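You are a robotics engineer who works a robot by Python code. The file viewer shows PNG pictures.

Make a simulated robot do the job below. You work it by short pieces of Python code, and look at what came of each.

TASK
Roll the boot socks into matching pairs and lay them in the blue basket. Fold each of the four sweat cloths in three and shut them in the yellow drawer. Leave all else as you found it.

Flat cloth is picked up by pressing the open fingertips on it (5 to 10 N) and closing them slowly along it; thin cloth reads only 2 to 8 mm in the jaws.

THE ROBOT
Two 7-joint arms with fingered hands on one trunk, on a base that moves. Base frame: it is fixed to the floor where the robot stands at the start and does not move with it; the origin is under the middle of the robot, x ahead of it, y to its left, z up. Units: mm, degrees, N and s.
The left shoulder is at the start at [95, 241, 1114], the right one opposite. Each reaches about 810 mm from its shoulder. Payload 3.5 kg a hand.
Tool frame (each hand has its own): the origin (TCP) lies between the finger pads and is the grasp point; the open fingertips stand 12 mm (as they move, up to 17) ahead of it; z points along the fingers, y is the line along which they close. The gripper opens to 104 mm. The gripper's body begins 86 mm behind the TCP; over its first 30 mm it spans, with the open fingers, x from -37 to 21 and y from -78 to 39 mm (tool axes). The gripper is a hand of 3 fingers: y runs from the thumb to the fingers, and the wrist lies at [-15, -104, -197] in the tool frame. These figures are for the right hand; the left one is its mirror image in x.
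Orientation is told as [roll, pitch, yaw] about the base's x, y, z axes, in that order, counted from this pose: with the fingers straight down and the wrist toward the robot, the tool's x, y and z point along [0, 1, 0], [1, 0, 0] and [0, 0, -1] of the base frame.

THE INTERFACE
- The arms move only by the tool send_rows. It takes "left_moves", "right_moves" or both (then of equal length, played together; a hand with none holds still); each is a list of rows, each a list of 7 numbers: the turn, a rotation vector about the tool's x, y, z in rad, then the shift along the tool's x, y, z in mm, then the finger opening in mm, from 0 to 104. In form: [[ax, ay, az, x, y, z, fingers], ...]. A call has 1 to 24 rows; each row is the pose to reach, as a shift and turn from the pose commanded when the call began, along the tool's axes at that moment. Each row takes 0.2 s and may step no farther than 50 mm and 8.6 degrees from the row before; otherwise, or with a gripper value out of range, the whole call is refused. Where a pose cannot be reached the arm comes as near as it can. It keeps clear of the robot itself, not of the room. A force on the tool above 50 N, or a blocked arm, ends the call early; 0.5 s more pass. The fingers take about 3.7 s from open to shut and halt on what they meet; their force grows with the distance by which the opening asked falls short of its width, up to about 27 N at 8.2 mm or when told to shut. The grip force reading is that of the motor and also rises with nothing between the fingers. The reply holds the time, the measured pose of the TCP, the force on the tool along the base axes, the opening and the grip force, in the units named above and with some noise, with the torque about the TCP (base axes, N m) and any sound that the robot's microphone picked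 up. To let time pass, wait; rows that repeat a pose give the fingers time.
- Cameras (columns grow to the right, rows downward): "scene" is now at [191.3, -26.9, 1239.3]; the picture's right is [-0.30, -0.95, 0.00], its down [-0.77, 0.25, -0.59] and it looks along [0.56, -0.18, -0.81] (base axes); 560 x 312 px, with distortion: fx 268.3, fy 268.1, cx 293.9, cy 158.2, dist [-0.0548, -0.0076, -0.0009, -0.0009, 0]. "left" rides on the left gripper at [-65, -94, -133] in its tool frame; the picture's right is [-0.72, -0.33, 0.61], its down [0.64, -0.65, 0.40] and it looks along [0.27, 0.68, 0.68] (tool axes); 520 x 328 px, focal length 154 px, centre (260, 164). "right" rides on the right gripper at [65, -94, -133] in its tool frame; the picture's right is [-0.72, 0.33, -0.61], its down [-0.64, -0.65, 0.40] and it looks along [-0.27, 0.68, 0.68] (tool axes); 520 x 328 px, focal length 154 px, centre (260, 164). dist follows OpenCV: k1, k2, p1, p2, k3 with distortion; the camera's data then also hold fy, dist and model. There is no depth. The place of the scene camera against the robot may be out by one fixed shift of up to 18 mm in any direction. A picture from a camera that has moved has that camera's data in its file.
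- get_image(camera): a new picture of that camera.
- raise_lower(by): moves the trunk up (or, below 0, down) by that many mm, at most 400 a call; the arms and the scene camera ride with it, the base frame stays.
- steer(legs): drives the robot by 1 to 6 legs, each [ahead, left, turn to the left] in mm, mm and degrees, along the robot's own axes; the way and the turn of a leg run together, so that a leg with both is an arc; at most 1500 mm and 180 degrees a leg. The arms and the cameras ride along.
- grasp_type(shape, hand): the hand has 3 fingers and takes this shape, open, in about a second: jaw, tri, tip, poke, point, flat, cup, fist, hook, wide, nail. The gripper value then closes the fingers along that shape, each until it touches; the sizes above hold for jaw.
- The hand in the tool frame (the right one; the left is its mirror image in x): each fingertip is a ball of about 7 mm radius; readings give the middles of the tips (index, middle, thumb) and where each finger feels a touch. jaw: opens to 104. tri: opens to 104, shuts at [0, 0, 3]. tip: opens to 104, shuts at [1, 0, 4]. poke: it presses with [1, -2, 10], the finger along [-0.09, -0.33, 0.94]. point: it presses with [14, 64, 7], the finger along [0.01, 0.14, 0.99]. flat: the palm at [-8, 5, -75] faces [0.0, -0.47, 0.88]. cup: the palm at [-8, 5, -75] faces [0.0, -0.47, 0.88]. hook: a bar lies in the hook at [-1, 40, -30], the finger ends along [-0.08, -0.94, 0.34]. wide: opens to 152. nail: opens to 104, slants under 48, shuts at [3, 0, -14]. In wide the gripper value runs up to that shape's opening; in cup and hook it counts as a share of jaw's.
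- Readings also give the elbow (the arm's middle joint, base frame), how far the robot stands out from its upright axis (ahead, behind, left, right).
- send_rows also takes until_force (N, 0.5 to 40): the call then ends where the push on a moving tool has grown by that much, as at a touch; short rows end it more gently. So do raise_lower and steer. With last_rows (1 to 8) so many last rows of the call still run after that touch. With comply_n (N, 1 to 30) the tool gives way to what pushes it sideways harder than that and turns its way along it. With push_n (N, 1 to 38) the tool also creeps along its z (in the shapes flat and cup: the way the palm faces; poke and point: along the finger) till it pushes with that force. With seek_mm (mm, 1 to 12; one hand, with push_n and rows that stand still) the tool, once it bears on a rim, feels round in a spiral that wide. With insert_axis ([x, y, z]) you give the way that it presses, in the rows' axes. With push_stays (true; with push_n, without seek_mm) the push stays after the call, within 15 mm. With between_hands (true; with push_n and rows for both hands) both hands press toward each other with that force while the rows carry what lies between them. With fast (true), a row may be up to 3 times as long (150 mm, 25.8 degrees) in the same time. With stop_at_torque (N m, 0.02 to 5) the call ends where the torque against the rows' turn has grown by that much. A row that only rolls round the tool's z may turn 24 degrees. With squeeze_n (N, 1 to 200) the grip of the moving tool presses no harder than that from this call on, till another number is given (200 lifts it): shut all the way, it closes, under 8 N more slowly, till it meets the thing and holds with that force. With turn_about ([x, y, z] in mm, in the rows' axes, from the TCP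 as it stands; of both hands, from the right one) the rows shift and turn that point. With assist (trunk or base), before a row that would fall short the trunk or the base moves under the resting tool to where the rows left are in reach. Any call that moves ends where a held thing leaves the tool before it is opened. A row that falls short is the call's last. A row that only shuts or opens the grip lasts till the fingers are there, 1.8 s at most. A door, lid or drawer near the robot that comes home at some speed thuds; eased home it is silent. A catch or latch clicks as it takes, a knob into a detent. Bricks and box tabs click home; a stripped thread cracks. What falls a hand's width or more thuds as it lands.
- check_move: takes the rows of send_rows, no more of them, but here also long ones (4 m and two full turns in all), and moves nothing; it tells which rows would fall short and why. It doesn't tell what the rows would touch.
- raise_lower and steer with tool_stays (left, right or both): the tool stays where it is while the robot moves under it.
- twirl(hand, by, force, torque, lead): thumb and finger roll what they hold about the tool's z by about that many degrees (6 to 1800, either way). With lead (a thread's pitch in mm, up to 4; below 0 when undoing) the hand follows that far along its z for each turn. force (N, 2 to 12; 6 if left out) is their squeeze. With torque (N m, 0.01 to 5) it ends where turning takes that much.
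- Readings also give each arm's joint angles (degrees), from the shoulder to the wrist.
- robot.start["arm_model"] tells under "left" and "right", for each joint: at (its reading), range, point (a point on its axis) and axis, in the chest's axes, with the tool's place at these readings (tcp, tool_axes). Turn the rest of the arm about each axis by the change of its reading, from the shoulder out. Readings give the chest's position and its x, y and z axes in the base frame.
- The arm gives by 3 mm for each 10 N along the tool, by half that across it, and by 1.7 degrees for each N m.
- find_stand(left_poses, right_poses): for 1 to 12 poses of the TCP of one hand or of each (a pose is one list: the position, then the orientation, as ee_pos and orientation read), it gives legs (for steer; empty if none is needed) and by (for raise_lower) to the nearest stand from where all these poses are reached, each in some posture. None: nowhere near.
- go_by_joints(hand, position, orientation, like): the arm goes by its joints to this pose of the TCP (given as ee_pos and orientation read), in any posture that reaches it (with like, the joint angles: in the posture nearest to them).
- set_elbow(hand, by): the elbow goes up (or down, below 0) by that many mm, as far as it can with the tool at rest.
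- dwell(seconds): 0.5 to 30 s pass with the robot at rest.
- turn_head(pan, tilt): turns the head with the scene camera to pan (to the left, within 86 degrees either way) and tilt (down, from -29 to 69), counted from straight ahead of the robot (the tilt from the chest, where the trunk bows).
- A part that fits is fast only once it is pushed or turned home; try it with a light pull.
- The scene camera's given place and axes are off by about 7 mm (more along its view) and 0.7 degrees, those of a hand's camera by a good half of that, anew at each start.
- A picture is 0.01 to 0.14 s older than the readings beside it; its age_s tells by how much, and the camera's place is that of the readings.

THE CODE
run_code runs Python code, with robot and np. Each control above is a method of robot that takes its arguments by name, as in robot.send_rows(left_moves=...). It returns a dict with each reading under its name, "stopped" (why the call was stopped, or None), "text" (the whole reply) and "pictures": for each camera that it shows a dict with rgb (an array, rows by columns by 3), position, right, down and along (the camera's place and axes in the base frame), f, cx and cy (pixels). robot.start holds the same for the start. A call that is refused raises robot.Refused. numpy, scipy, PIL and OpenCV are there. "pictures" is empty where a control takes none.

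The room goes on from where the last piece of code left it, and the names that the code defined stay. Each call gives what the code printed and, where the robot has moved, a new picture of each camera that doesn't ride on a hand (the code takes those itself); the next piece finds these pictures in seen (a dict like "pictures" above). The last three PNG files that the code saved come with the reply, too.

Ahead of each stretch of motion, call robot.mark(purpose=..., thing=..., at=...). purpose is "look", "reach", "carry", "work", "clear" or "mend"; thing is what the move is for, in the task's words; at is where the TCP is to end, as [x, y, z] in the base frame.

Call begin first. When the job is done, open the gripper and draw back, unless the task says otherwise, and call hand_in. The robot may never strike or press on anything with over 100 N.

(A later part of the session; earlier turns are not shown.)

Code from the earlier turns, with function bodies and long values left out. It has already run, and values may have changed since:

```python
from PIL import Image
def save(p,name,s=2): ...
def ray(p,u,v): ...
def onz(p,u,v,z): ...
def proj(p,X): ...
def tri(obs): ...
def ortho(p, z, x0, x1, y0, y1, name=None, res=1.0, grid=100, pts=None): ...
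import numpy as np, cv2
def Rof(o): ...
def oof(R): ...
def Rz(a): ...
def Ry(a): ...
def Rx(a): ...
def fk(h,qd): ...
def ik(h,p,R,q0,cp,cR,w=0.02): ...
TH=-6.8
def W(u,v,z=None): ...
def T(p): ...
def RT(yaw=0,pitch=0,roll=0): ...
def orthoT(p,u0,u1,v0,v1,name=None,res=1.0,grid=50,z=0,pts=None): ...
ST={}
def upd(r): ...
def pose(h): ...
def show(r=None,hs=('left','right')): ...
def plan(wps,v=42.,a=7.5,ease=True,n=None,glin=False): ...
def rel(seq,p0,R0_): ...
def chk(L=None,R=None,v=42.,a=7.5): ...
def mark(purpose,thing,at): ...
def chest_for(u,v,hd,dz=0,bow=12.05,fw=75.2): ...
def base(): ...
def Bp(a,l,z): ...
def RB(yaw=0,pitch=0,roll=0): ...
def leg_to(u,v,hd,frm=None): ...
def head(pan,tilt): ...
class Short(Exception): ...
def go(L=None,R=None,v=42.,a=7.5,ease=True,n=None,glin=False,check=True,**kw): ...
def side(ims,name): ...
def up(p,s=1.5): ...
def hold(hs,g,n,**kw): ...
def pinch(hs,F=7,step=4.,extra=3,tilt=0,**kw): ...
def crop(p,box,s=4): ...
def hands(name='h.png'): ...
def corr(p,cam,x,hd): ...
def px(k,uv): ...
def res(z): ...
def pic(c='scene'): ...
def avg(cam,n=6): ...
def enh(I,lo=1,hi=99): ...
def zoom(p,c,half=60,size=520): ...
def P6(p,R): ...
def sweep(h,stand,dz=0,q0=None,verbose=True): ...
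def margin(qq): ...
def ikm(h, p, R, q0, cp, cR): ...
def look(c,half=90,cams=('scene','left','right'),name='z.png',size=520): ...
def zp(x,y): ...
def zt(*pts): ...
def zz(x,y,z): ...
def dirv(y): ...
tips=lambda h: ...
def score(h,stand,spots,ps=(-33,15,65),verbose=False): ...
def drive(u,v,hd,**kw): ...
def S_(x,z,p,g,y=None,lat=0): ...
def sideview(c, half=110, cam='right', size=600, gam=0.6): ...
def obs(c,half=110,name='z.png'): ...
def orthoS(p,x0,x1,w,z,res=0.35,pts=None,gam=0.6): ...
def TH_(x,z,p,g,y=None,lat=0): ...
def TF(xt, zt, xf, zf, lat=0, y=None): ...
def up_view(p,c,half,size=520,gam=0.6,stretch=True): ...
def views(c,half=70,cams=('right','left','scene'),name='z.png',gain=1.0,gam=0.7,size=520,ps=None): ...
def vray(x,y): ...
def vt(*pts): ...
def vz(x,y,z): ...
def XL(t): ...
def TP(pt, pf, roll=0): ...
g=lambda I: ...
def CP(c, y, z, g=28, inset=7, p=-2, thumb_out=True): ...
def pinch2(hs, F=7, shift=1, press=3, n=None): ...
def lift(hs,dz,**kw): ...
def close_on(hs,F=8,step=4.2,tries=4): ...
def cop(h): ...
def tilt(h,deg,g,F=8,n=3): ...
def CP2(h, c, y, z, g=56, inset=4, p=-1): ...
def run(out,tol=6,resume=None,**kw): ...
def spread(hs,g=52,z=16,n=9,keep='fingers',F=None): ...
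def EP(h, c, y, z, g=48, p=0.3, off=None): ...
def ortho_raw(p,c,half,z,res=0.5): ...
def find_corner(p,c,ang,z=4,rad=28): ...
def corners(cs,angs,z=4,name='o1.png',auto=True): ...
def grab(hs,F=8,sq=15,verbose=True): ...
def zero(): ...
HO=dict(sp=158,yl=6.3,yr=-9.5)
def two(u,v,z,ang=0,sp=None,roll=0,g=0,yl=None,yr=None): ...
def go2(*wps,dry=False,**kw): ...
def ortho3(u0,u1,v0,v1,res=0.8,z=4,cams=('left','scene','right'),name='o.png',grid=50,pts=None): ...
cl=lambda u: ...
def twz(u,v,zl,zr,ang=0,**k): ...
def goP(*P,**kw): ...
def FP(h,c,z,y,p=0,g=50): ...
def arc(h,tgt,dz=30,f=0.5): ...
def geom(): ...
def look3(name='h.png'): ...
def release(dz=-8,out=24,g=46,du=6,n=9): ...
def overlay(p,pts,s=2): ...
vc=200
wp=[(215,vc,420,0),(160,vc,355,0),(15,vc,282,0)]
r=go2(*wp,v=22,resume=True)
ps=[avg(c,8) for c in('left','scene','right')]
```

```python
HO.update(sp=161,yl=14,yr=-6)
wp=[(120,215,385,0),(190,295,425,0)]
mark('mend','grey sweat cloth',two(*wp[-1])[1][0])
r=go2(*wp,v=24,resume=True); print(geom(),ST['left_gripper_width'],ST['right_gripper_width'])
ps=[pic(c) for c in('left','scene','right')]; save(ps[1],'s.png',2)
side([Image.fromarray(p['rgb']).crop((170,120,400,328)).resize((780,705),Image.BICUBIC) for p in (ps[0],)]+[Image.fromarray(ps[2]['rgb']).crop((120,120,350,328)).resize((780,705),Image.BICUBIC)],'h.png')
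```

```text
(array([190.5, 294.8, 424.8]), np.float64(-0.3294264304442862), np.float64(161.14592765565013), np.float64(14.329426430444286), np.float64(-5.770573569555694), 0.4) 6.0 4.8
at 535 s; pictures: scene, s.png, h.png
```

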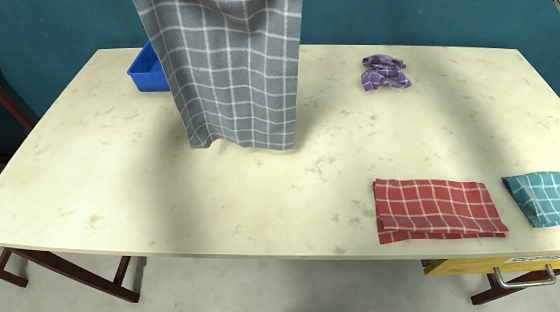

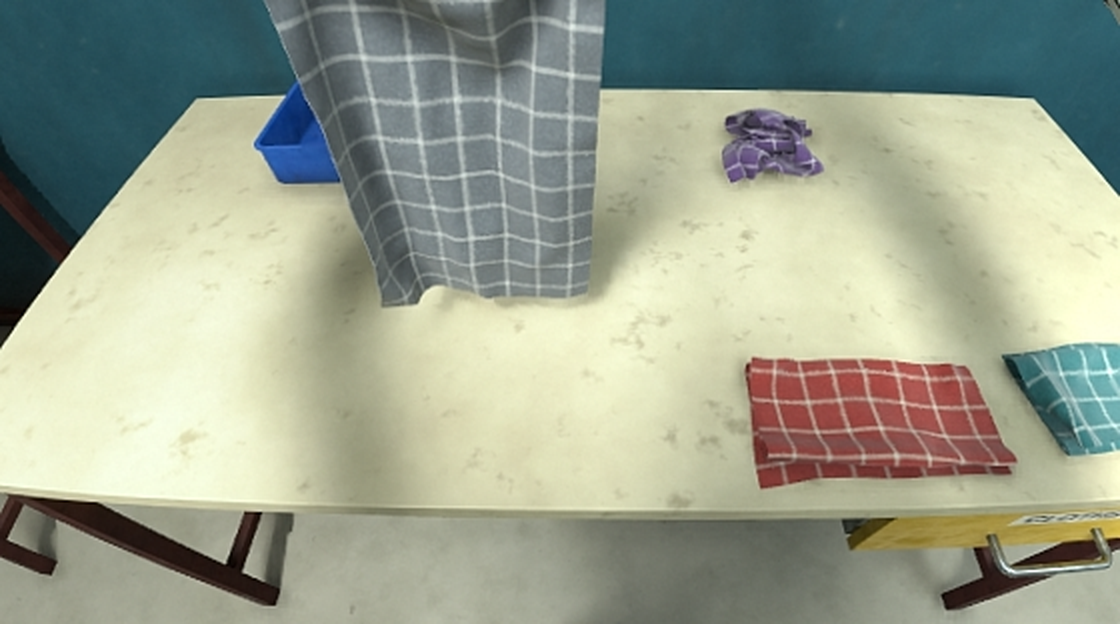

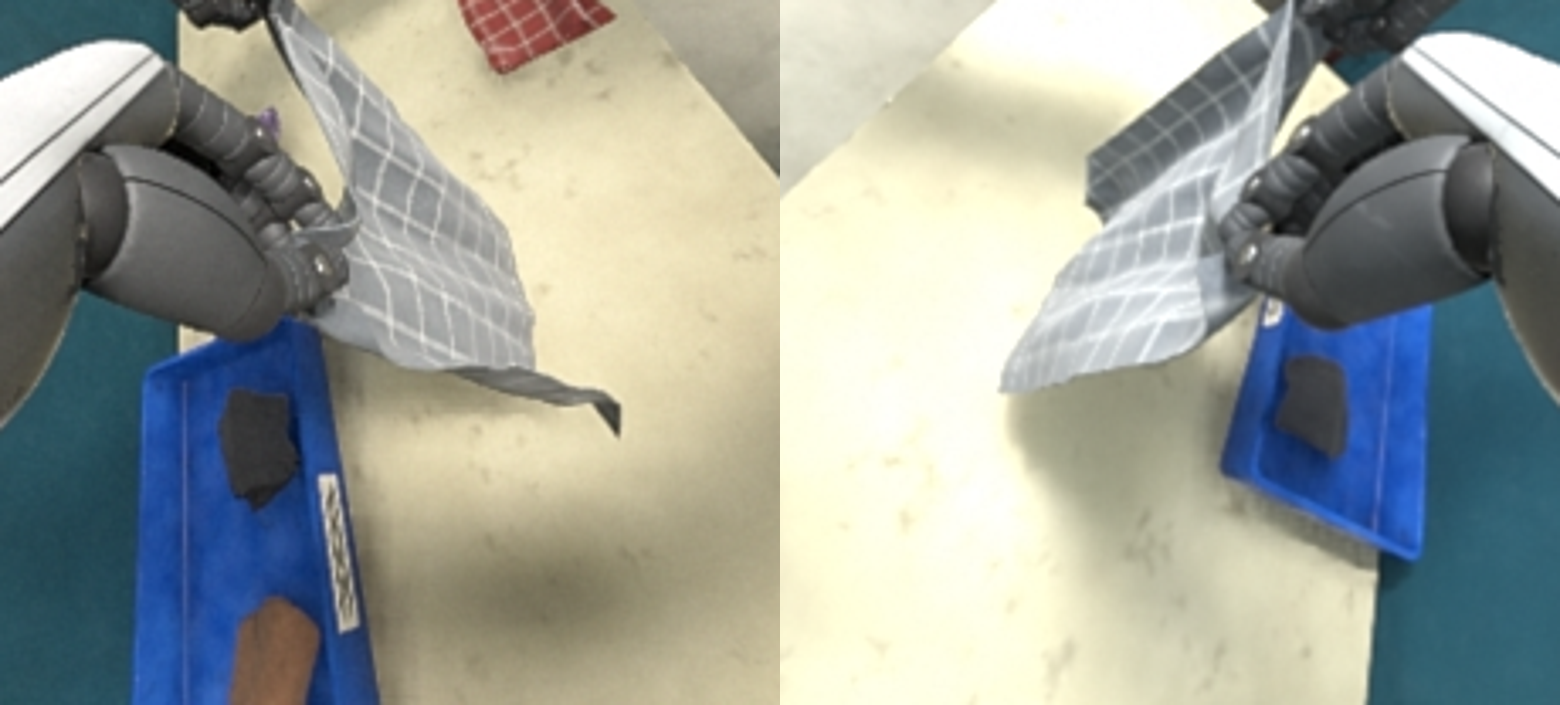

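```python
wp=[(168,273,388,0),(110,218,355,0),(40,200,315,0)]
mark('work','grey sweat cloth',two(*wp[-1])[1][0])
r=go2(*wp,v=20,resume=True); print(geom(),ST['left_gripper_width'],ST['right_gripper_width'])
ps=ortho3(-20,320,30,410,res=0.7,z=4); save(ps[1],'s.png',2)
side([Image.fromarray(p['rgb']).crop((170,120,400,328)).resize((780,705),Image.BICUBIC) for p in (ps[0],)]+[Image.fromarray(ps[2]['rgb']).crop((120,120,350,328)).resize((780,705),Image.BICUBIC)],'h.png')
```

```text
(array([ 39.3, 200.6, 315. ]), np.float64(0.22888860876382466), np.float64(161.66202398831953), np.float64(13.87111139123617), np.float64(-6.328888608763805), 0.4) 6.0 4.8
at 539 s; pictures: scene, o.png, s.png, h.png
```

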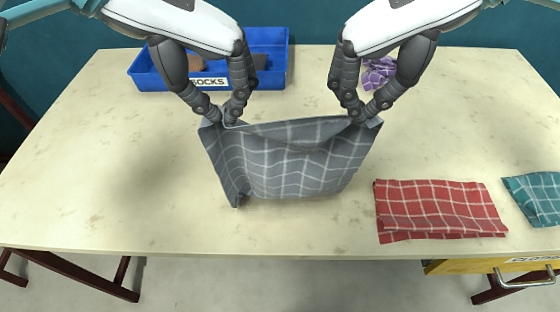

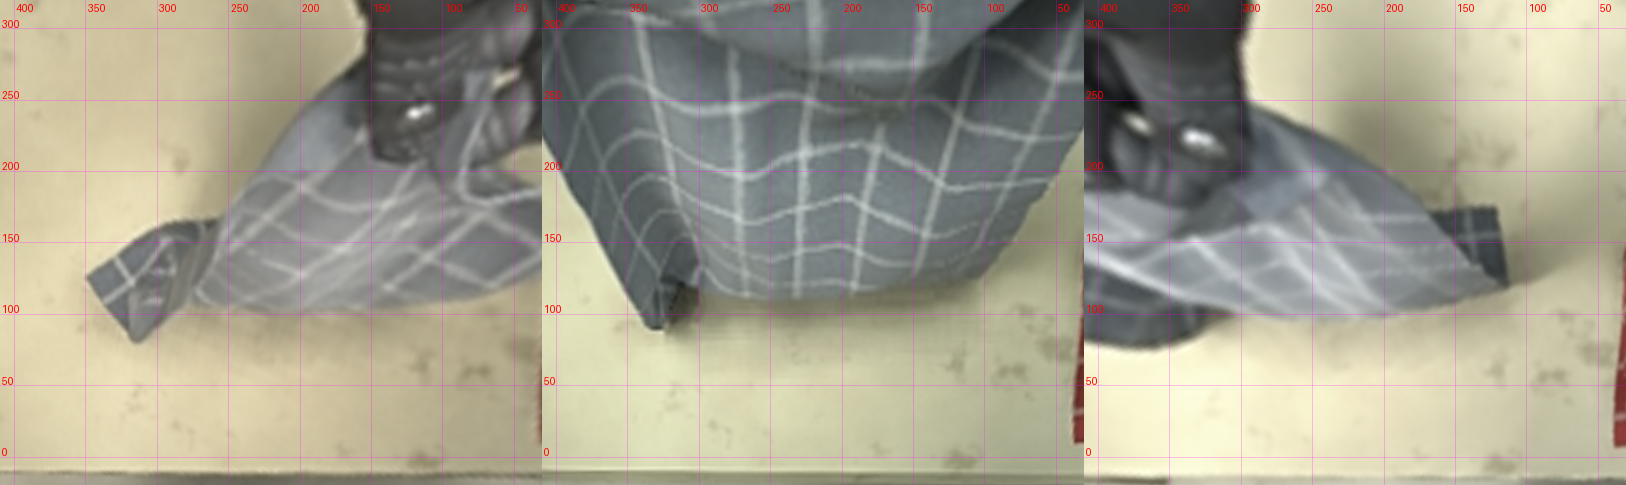

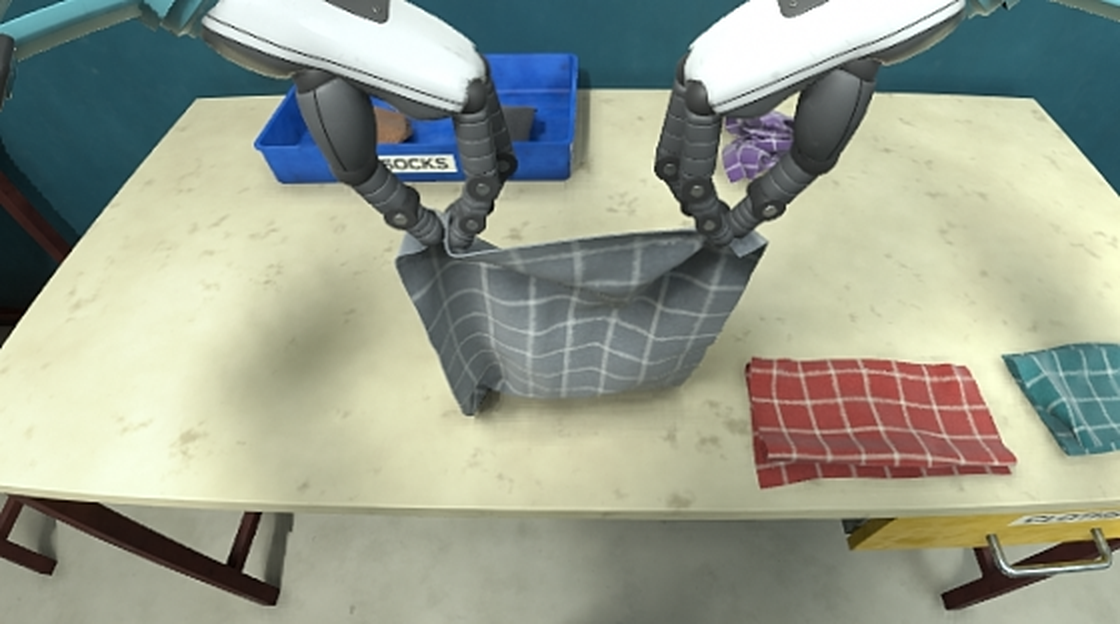

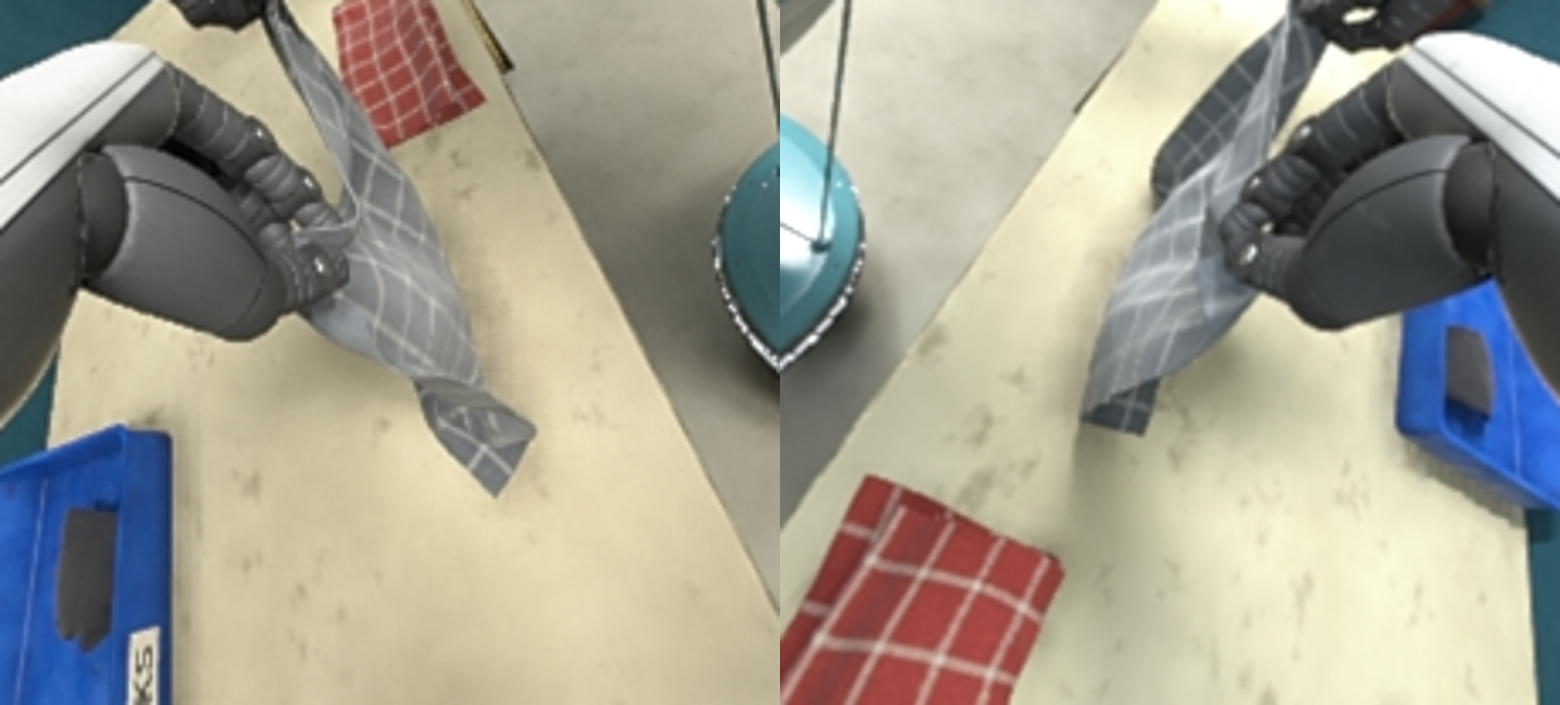

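```python
wp=[(0,193,305,0),(-30,195,270,0)]
r=go2(*wp,v=16,resume=True); print(geom(),ST['left_gripper_width'],ST['right_gripper_width'])
ps=ortho3(-60,280,30,410,res=0.7,z=4); save(ps[1],'s.png',2)
side([Image.fromarray(p['rgb']).crop((170,120,400,328)).resize((780,705),Image.BICUBIC) for p in (ps[0],)]+[Image.fromarray(ps[2]['rgb']).crop((120,120,350,328)).resize((780,705),Image.BICUBIC)],'h.png')
```

```text
(array([-29.9, 194.8, 270.2]), np.float64(0.009348222291535535), np.float64(161.53318544497287), np.float64(13.990651777708464), np.float64(-6.209348222291538), 0.7) 6.0 4.8
at 541 s; pictures: scene, o.png, s.png, h.png
```

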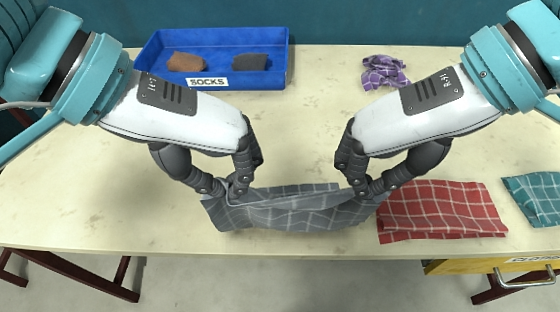

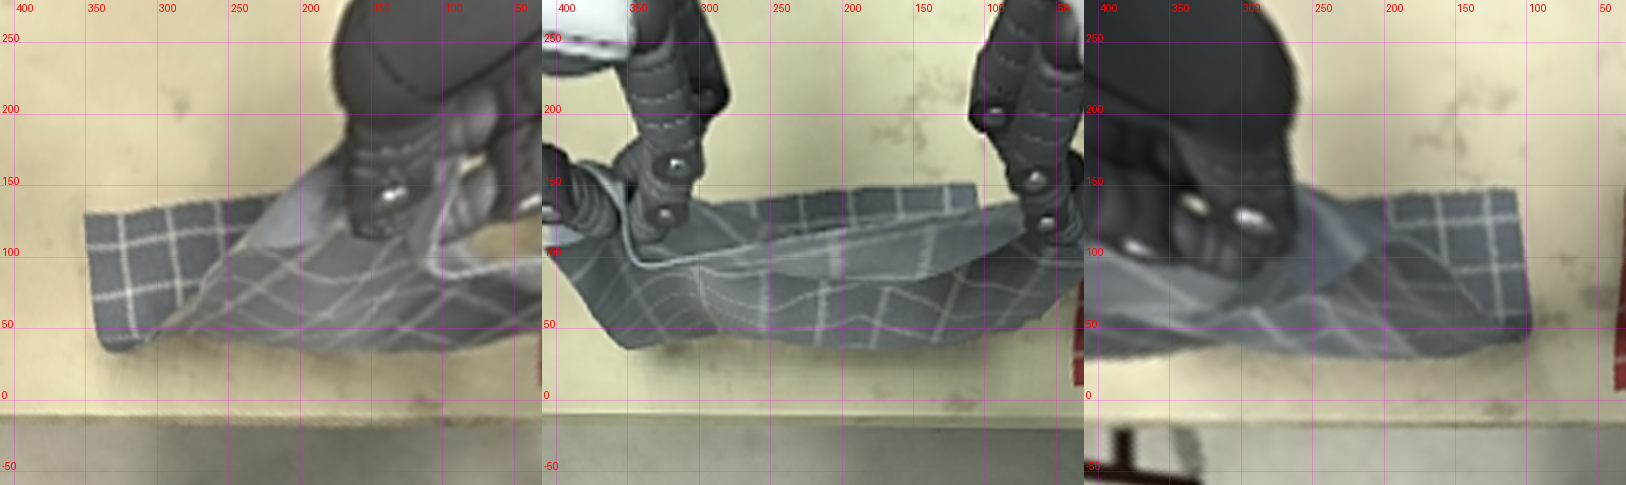

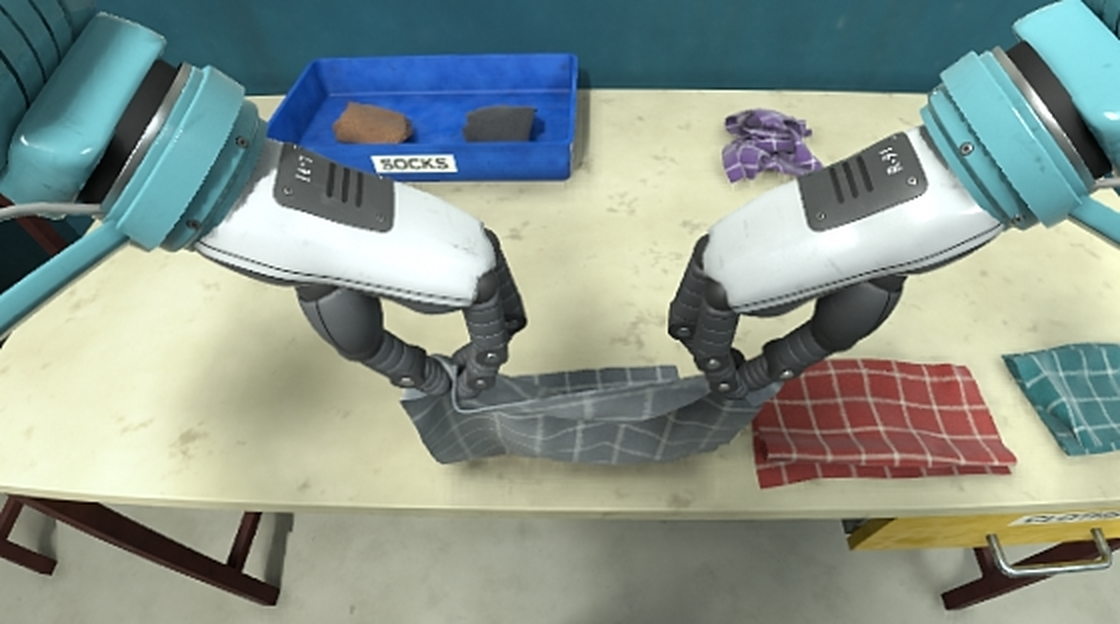

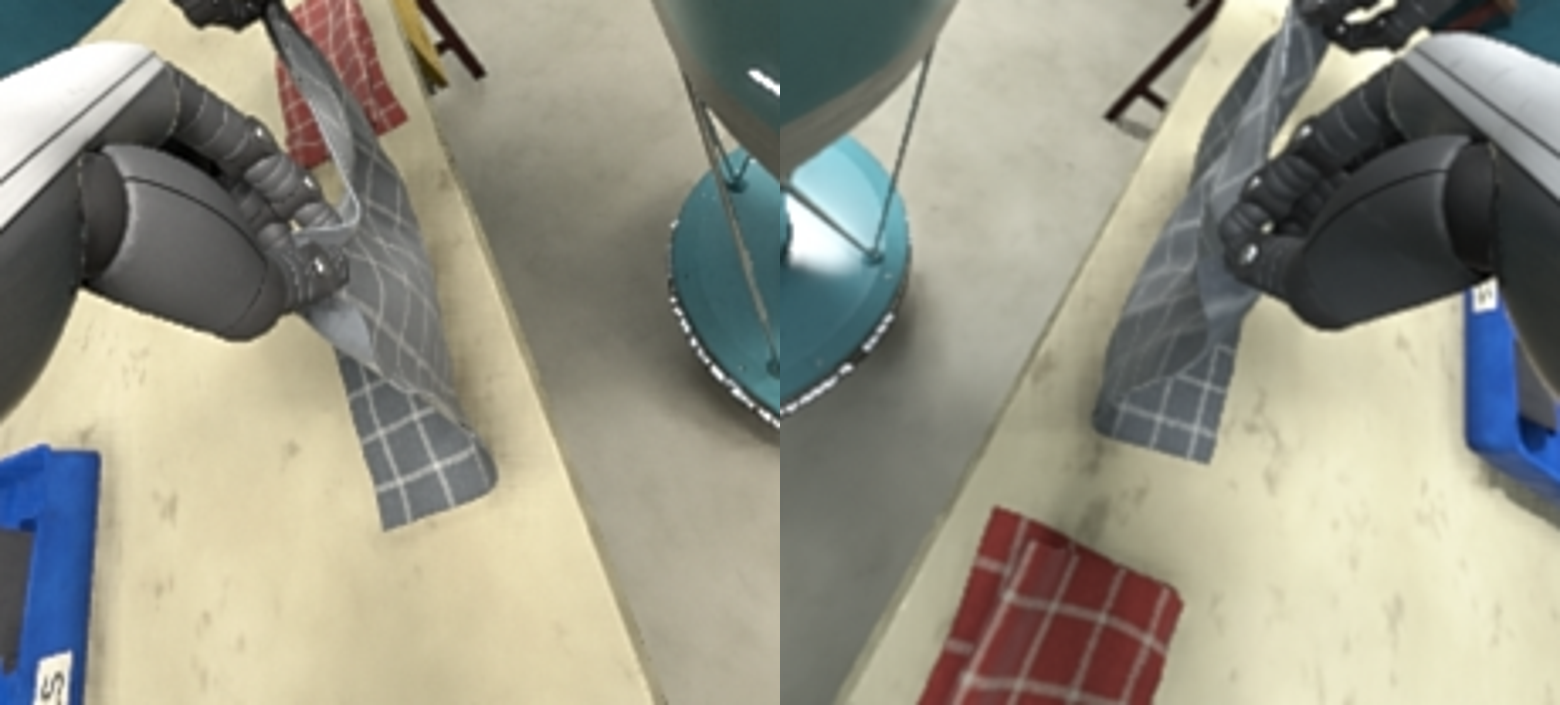

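```python
F0=np.array([139,229.]); an=4.2
def dz_(d,z,dv=0,sgn=-1,a=None):
    c=F0+sgn*d*dirv(an)+dv*dirv(an+90); return (c[0],c[1],z,an if a is None else a)
wp=[dz_(148,240,-10),dz_(78,182,-3),dz_(16,128,-2)]
mark('work','grey sweat cloth',two(*wp[-1])[1][0])
r=go2(*wp,v=20,resume=True); print(geom(),ST['left_gripper_width'],ST['right_gripper_width'])
ps=ortho3(-60,280,30,410,res=0.7,z=8); look3()
```

```text
(array([123. , 226.1, 127.9]), np.float64(4.0090403126581435), np.float64(160.190012173044), np.float64(13.69095968734186), np.float64(-5.609040312658152), -0.1) 6.0 4.8
at 544 s; pictures: scene, o.png, h.png, s.png
```

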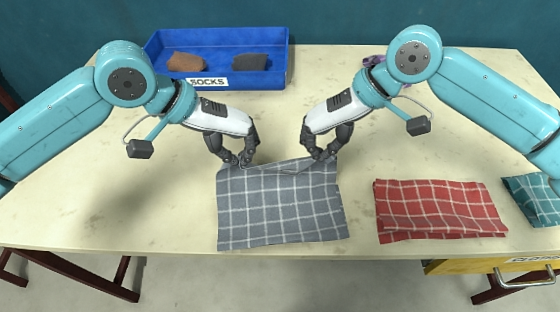

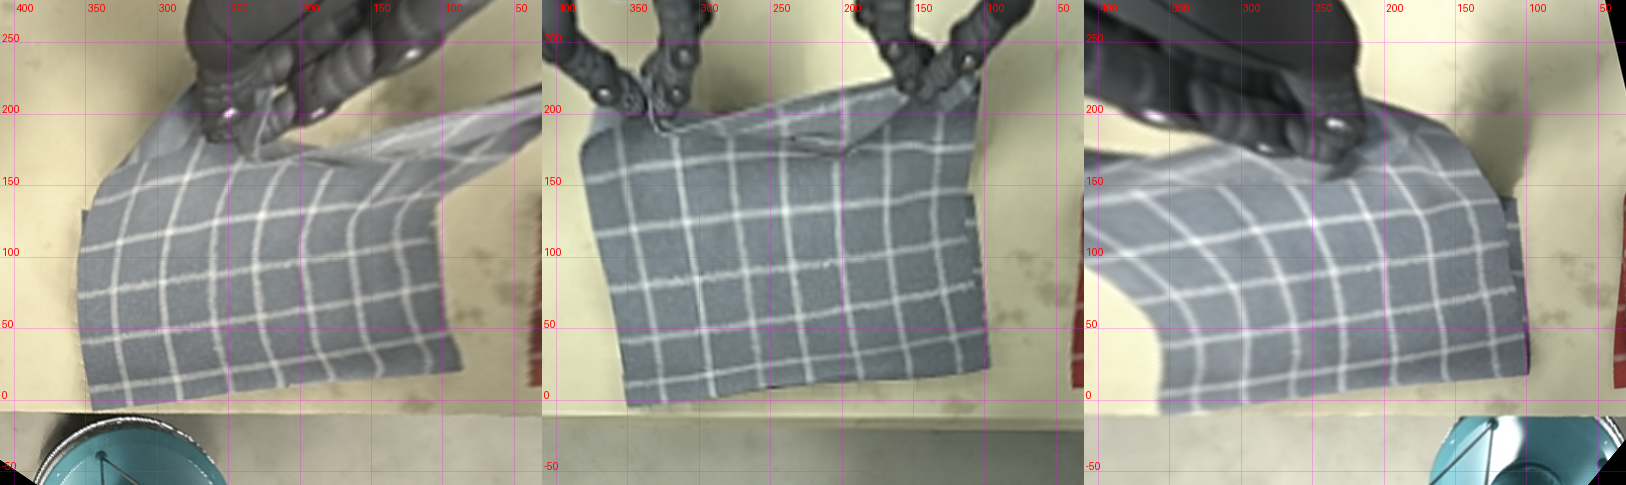

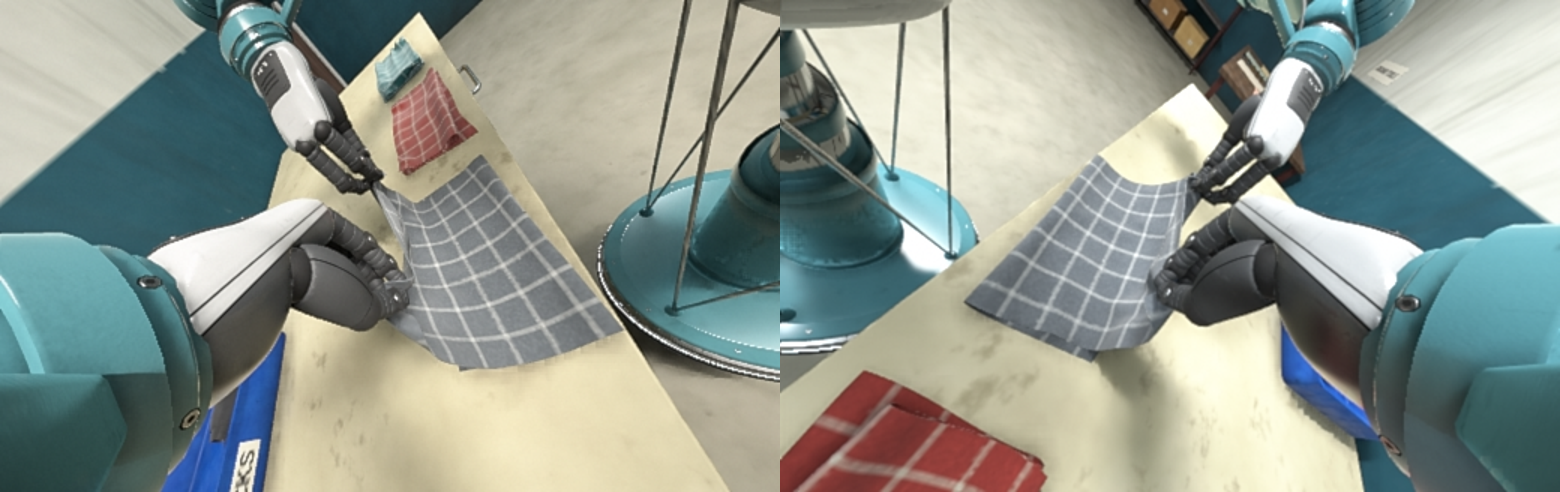

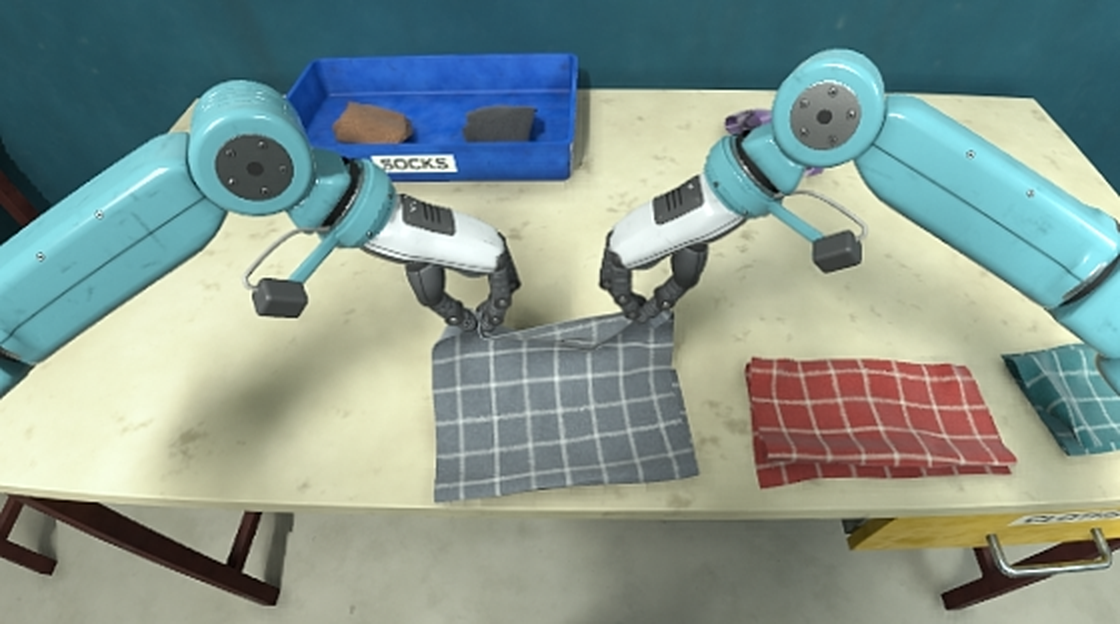

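```python
F0=np.array([137,229.]); an=3.5
def dzz(d,zl,zr,dv=0,sgn=-1):
    c=F0+sgn*d*dirv(an)+dv*dirv(an+90); return twz(c[0],c[1],zl,zr,an)
P=[dzz(14,148,130,-4),dzz(8,134,122,-4),dzz(22,110,104,-4),dzz(75,68,66,-4),dzz(103,45,45,-4)]
mark('work','grey sweat cloth',P[-1][1][0])
r=goP(*P,v=18,resume=True); print(geom(),ST['left_gripper_width'],ST['right_gripper_width'])
ps=ortho3(-60,280,30,410,res=0.7,z=10); look3()
```

```text
(array([ 35. , 218.1,  45. ]), np.float64(3.69342037897799), np.float64(160.53591498477843), np.float64(14.006579621022013), np.float64(-6.19342037897799), 0.4) 6.0 4.8
at 546 s; pictures: scene, o.png, h.png, s.png
```

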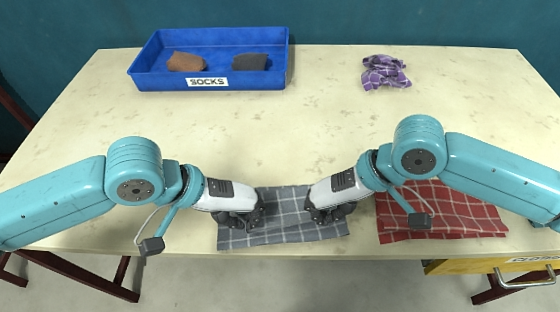

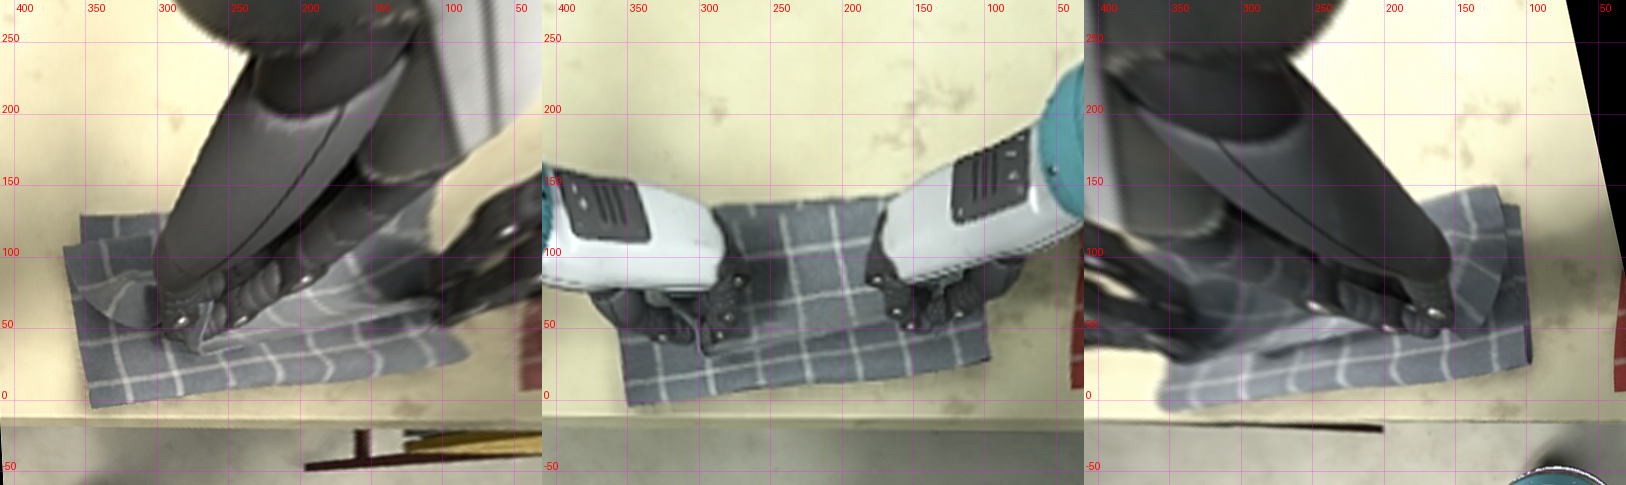

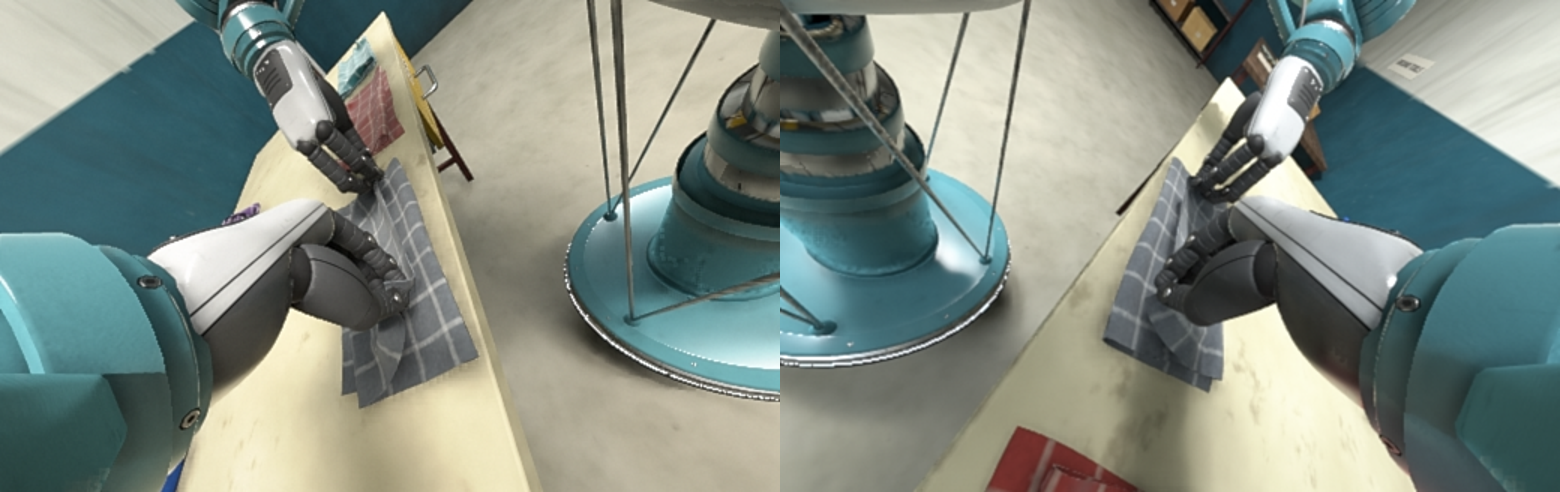

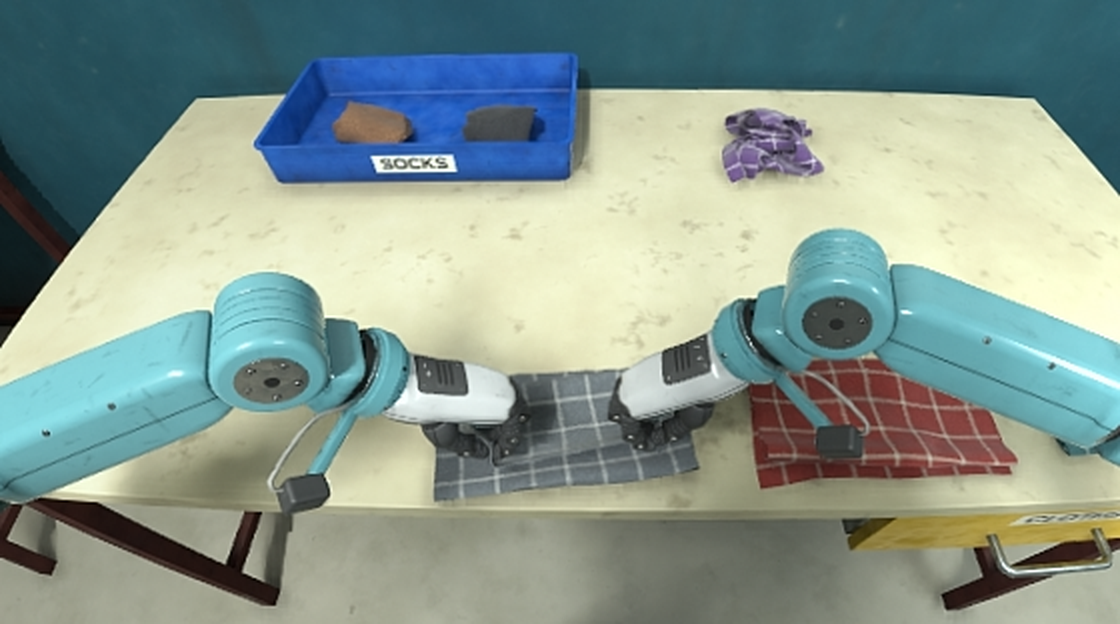

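```python
r=go2((21,221,43,4),v=10,ease=False,resume=True)
mark('clear','grey sweat cloth',pose('right')[0]+[0,-24,70])
W_={}
for h,out in(('left',46),('right',24)):
    P_,R_=pose(h); d=Rz(TH)@np.r_[dirv(4+(90 if h=='left' else -90)),0]
    W_[h[0].upper()]=[(P_+d*out+Rz(TH)@np.array([-4,0,-3]),R_,46)]
r=go(**W_,n=9,ease=False,glin=True,resume=True,check=False)
r=go(L=[(pose('left')[0]+[20,0,90],pose('left')[1],46)],R=[(pose('right')[0]+[20,0,90],pose('right')[1],46)],v=28,resume=True); show(r)
ps=ortho3(-60,280,30,410,res=0.7,z=10)
```

```text
| left joints allow a turn about the tool's z of: [190.0, -30.0]
  | right joints allow a turn about the tool's z of: [90.0, -180.0]
left T [ 27.6 349.7 130.4] rpy [  0.    0.5 -71.8] g 43.2 gf 0.0 F [0.0, 0.7, 0.4] q [56, 61, -56, 132, 79, -64, -9]
right T [ 44.6 119.  130. ] rpy [-0.2  0.2 88.1] g 44.4 gf 0.1 F [0.1, 0.4, -0.1] q [63, 42, -61, 121, 81, -71, -19]
base [-338.5  187.6] 0.2 chest [-289.  193.  392.] bow 8.1 t 550.9
at 551 s; pictures: scene, o.png
```

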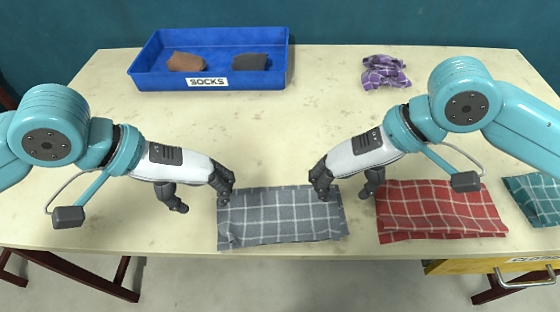

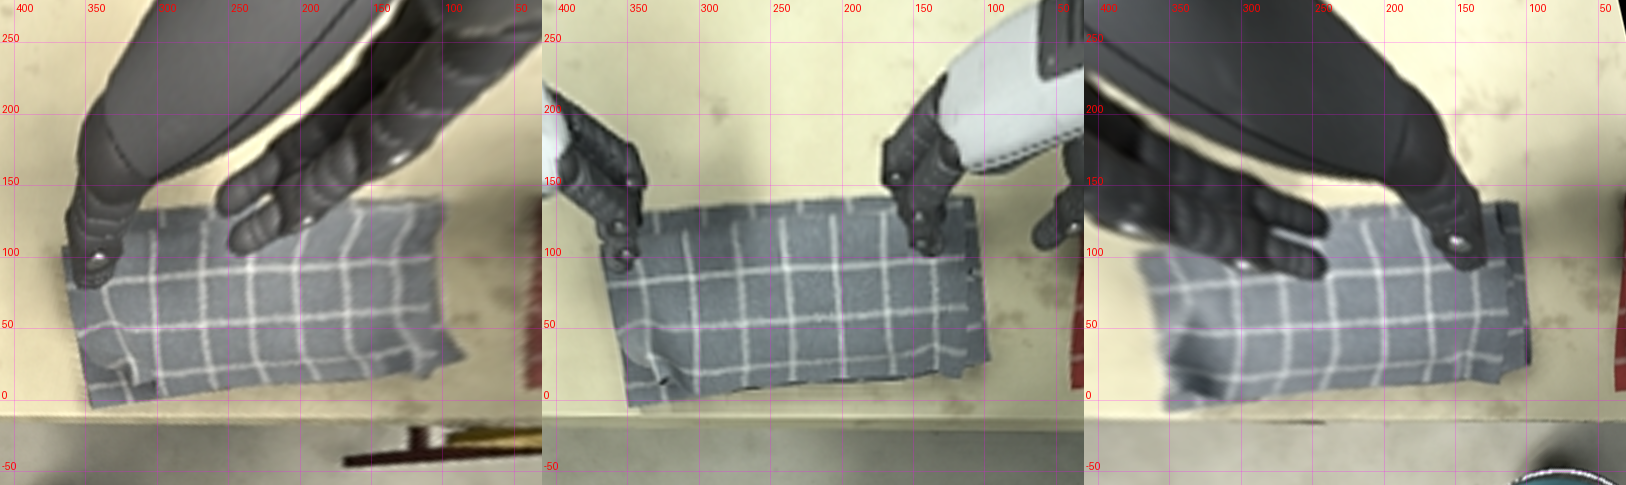

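```python
tr=(W(410,10,95),RT(5,0),50)
mark('reach','purple sweat cloth',W(480,-15,20))
drive(-228,170,14)
print(chk(R=[tr])[:200])
r=go(R=[tr],L=[(W(130,480,170),RT(-70,0),46)],v=38); show(r)
ps=[avg(c,8) for c in('right','scene')]
views(W(560,-70,20),120,ps=ps,name='z.png',size=760,gam=0.7)
```

```text
every row is in reach
right fingertips at the last pose, as now bent (base frame): [[1035.0, -34.0, 889.0], [1034.0, -51.0, 889.0], [974.0, -39.0, 889.0]]
  | left joints allow a turn about the tool's z of: [160.0, -170.0]
  | right joints allow a turn about the tool's z of: [120.0, -110.0]
left T [129.8 479.7 170.3] rpy [ -0.1   0.2 -69.7] g 43.2 gf 0.0 F [-0.5, 0.0, 0.1] q [63, 60, -51, 114, 100, -74, -37]
right T [410.1   9.7  95.7] rpy [0.1 0.  5.1] g 49.2 gf 0.0 F [-0.4, 0.5, 0.2] q [57, 52, -51, 99, 39, -72, 49]
base [-230.6  174.8] 14.2 chest [-180.  188.  391.] bow 8.2 t 556.0
at 556 s; pictures: scene, z.png
```

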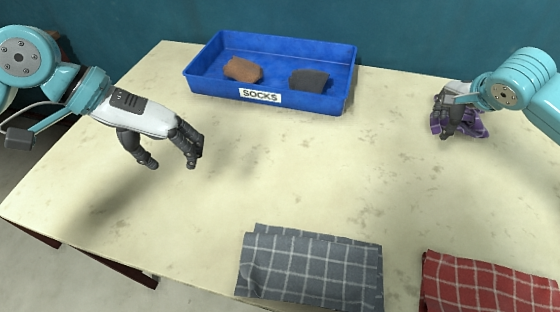

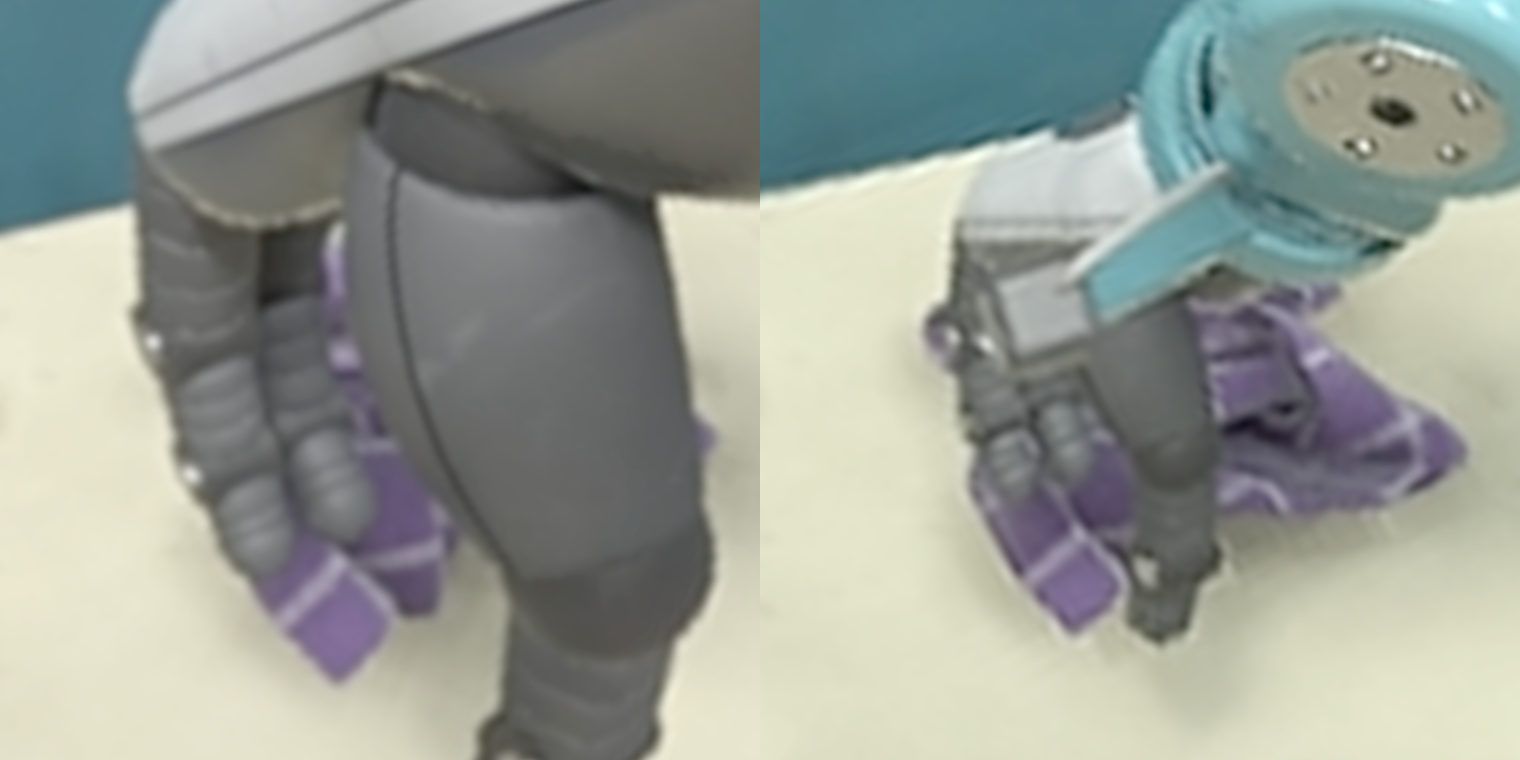

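```python
print(vt((338,685),(1076,633)), vt((278,625),(1030,585)), vt((345,562),(1077,537)), vt((392,622),(1122,592)))
print(vz(338,685,4),vz(1076,633,4))
ps=[avg(c,8) for c in('right','scene','left')]
views(W(500,-20,15),60,ps=ps,name='z.png',size=520,gam=0.7)
```

```text
(array([468.4,  -8. ,   9. ]), [0.0, 0.0]) (array([489.4,  -2.2,  12.8]), [0.4, 0.4]) (array([490. , -19.6,  25.1]), [1.7, 1.7]) (array([478.9, -28. ,   9.7]), [0.9, 0.9])
[472.   -9.7   4. ] [473.7 -10.2   4. ]
at 556 s; pictures: z.png
```

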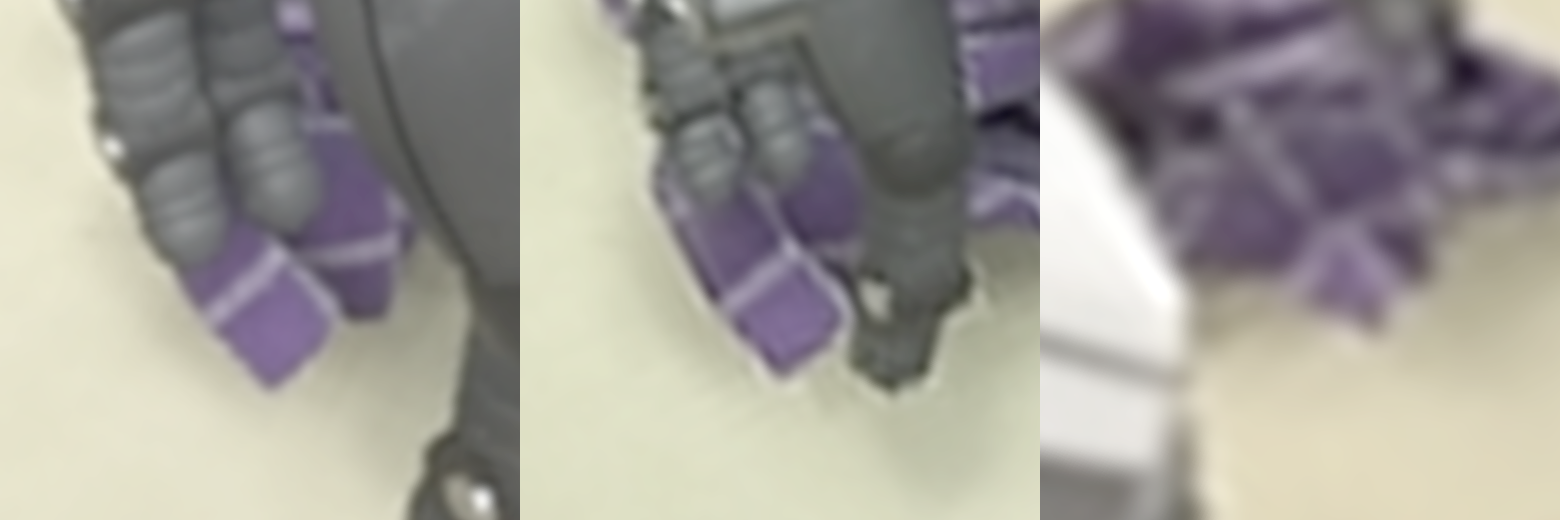

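```python
c0=vt((271,390),(780,378),(1378,325)); c1=vt((208,326),(722,312),(1282,275)); c2=vt((280,255),(790,258),(1325,215)); c3=vt((335,322),(848,320),(1398,282))
print(c0,c1,c2,c3); n=np.linalg.norm
print(n(c0[0]-c1[0]),n(c3[0]-c2[0]),'|',n(c0[0]-c3[0]),n(c1[0]-c2[0]))
```

```text
(array([466.1,  -6.3,  11.9]), [0.8, 1.1, 0.4]) (array([484.8,   1. ,  19.5]), [1.9, 1.4, 3.2]) (array([488.8, -18. ,  27.6]), [1.5, 2.4, 2.5]) (array([477. , -27.4,  13. ]), [0.5, 0.6, 0.2])
21.464854996016154 20.994284936620257 | 23.77456624209997 21.038298410280238
at 556 s; pictures: none, as the robot has not moved
```

```python
tg=(W(478,-11,18),RT(55,0.3),44)
mark('reach','purple sweat cloth',tg[0])
r=go(R=[(W(470,-12,60),RT(52,0.3),44),(tg[0]+[0,0,22],tg[1],44)],v=[26,14])
ps=[avg(c,4) for c in('right','scene','left')]; views(W(490,-20,15),60,ps=ps,name='z1.png',size=520,gam=0.7)
r=go(R=[tg],v=9,ease=False); zero()
ps=[avg(c,4) for c in('right','scene','left')]; views(W(490,-20,15),60,ps=ps,name='z.png',size=520,gam=0.7); show(r,('right',))
```

```text
| right joints allow a turn about the tool's z of: [130.0, -10.0]
right T [478.5 -11.   17.8] rpy [ 0.1  0.3 55.1] g 43.5 gf 0.1 F [-0.3, 0.1, 0.3] q [65, 35, -47, 40, 86, -59, -54]
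base [-230.6  174.8] 14.2 chest [-180.  188.  391.] bow 8.2 t 559.1
at 559 s; pictures: scene, z1.png, z.png
```

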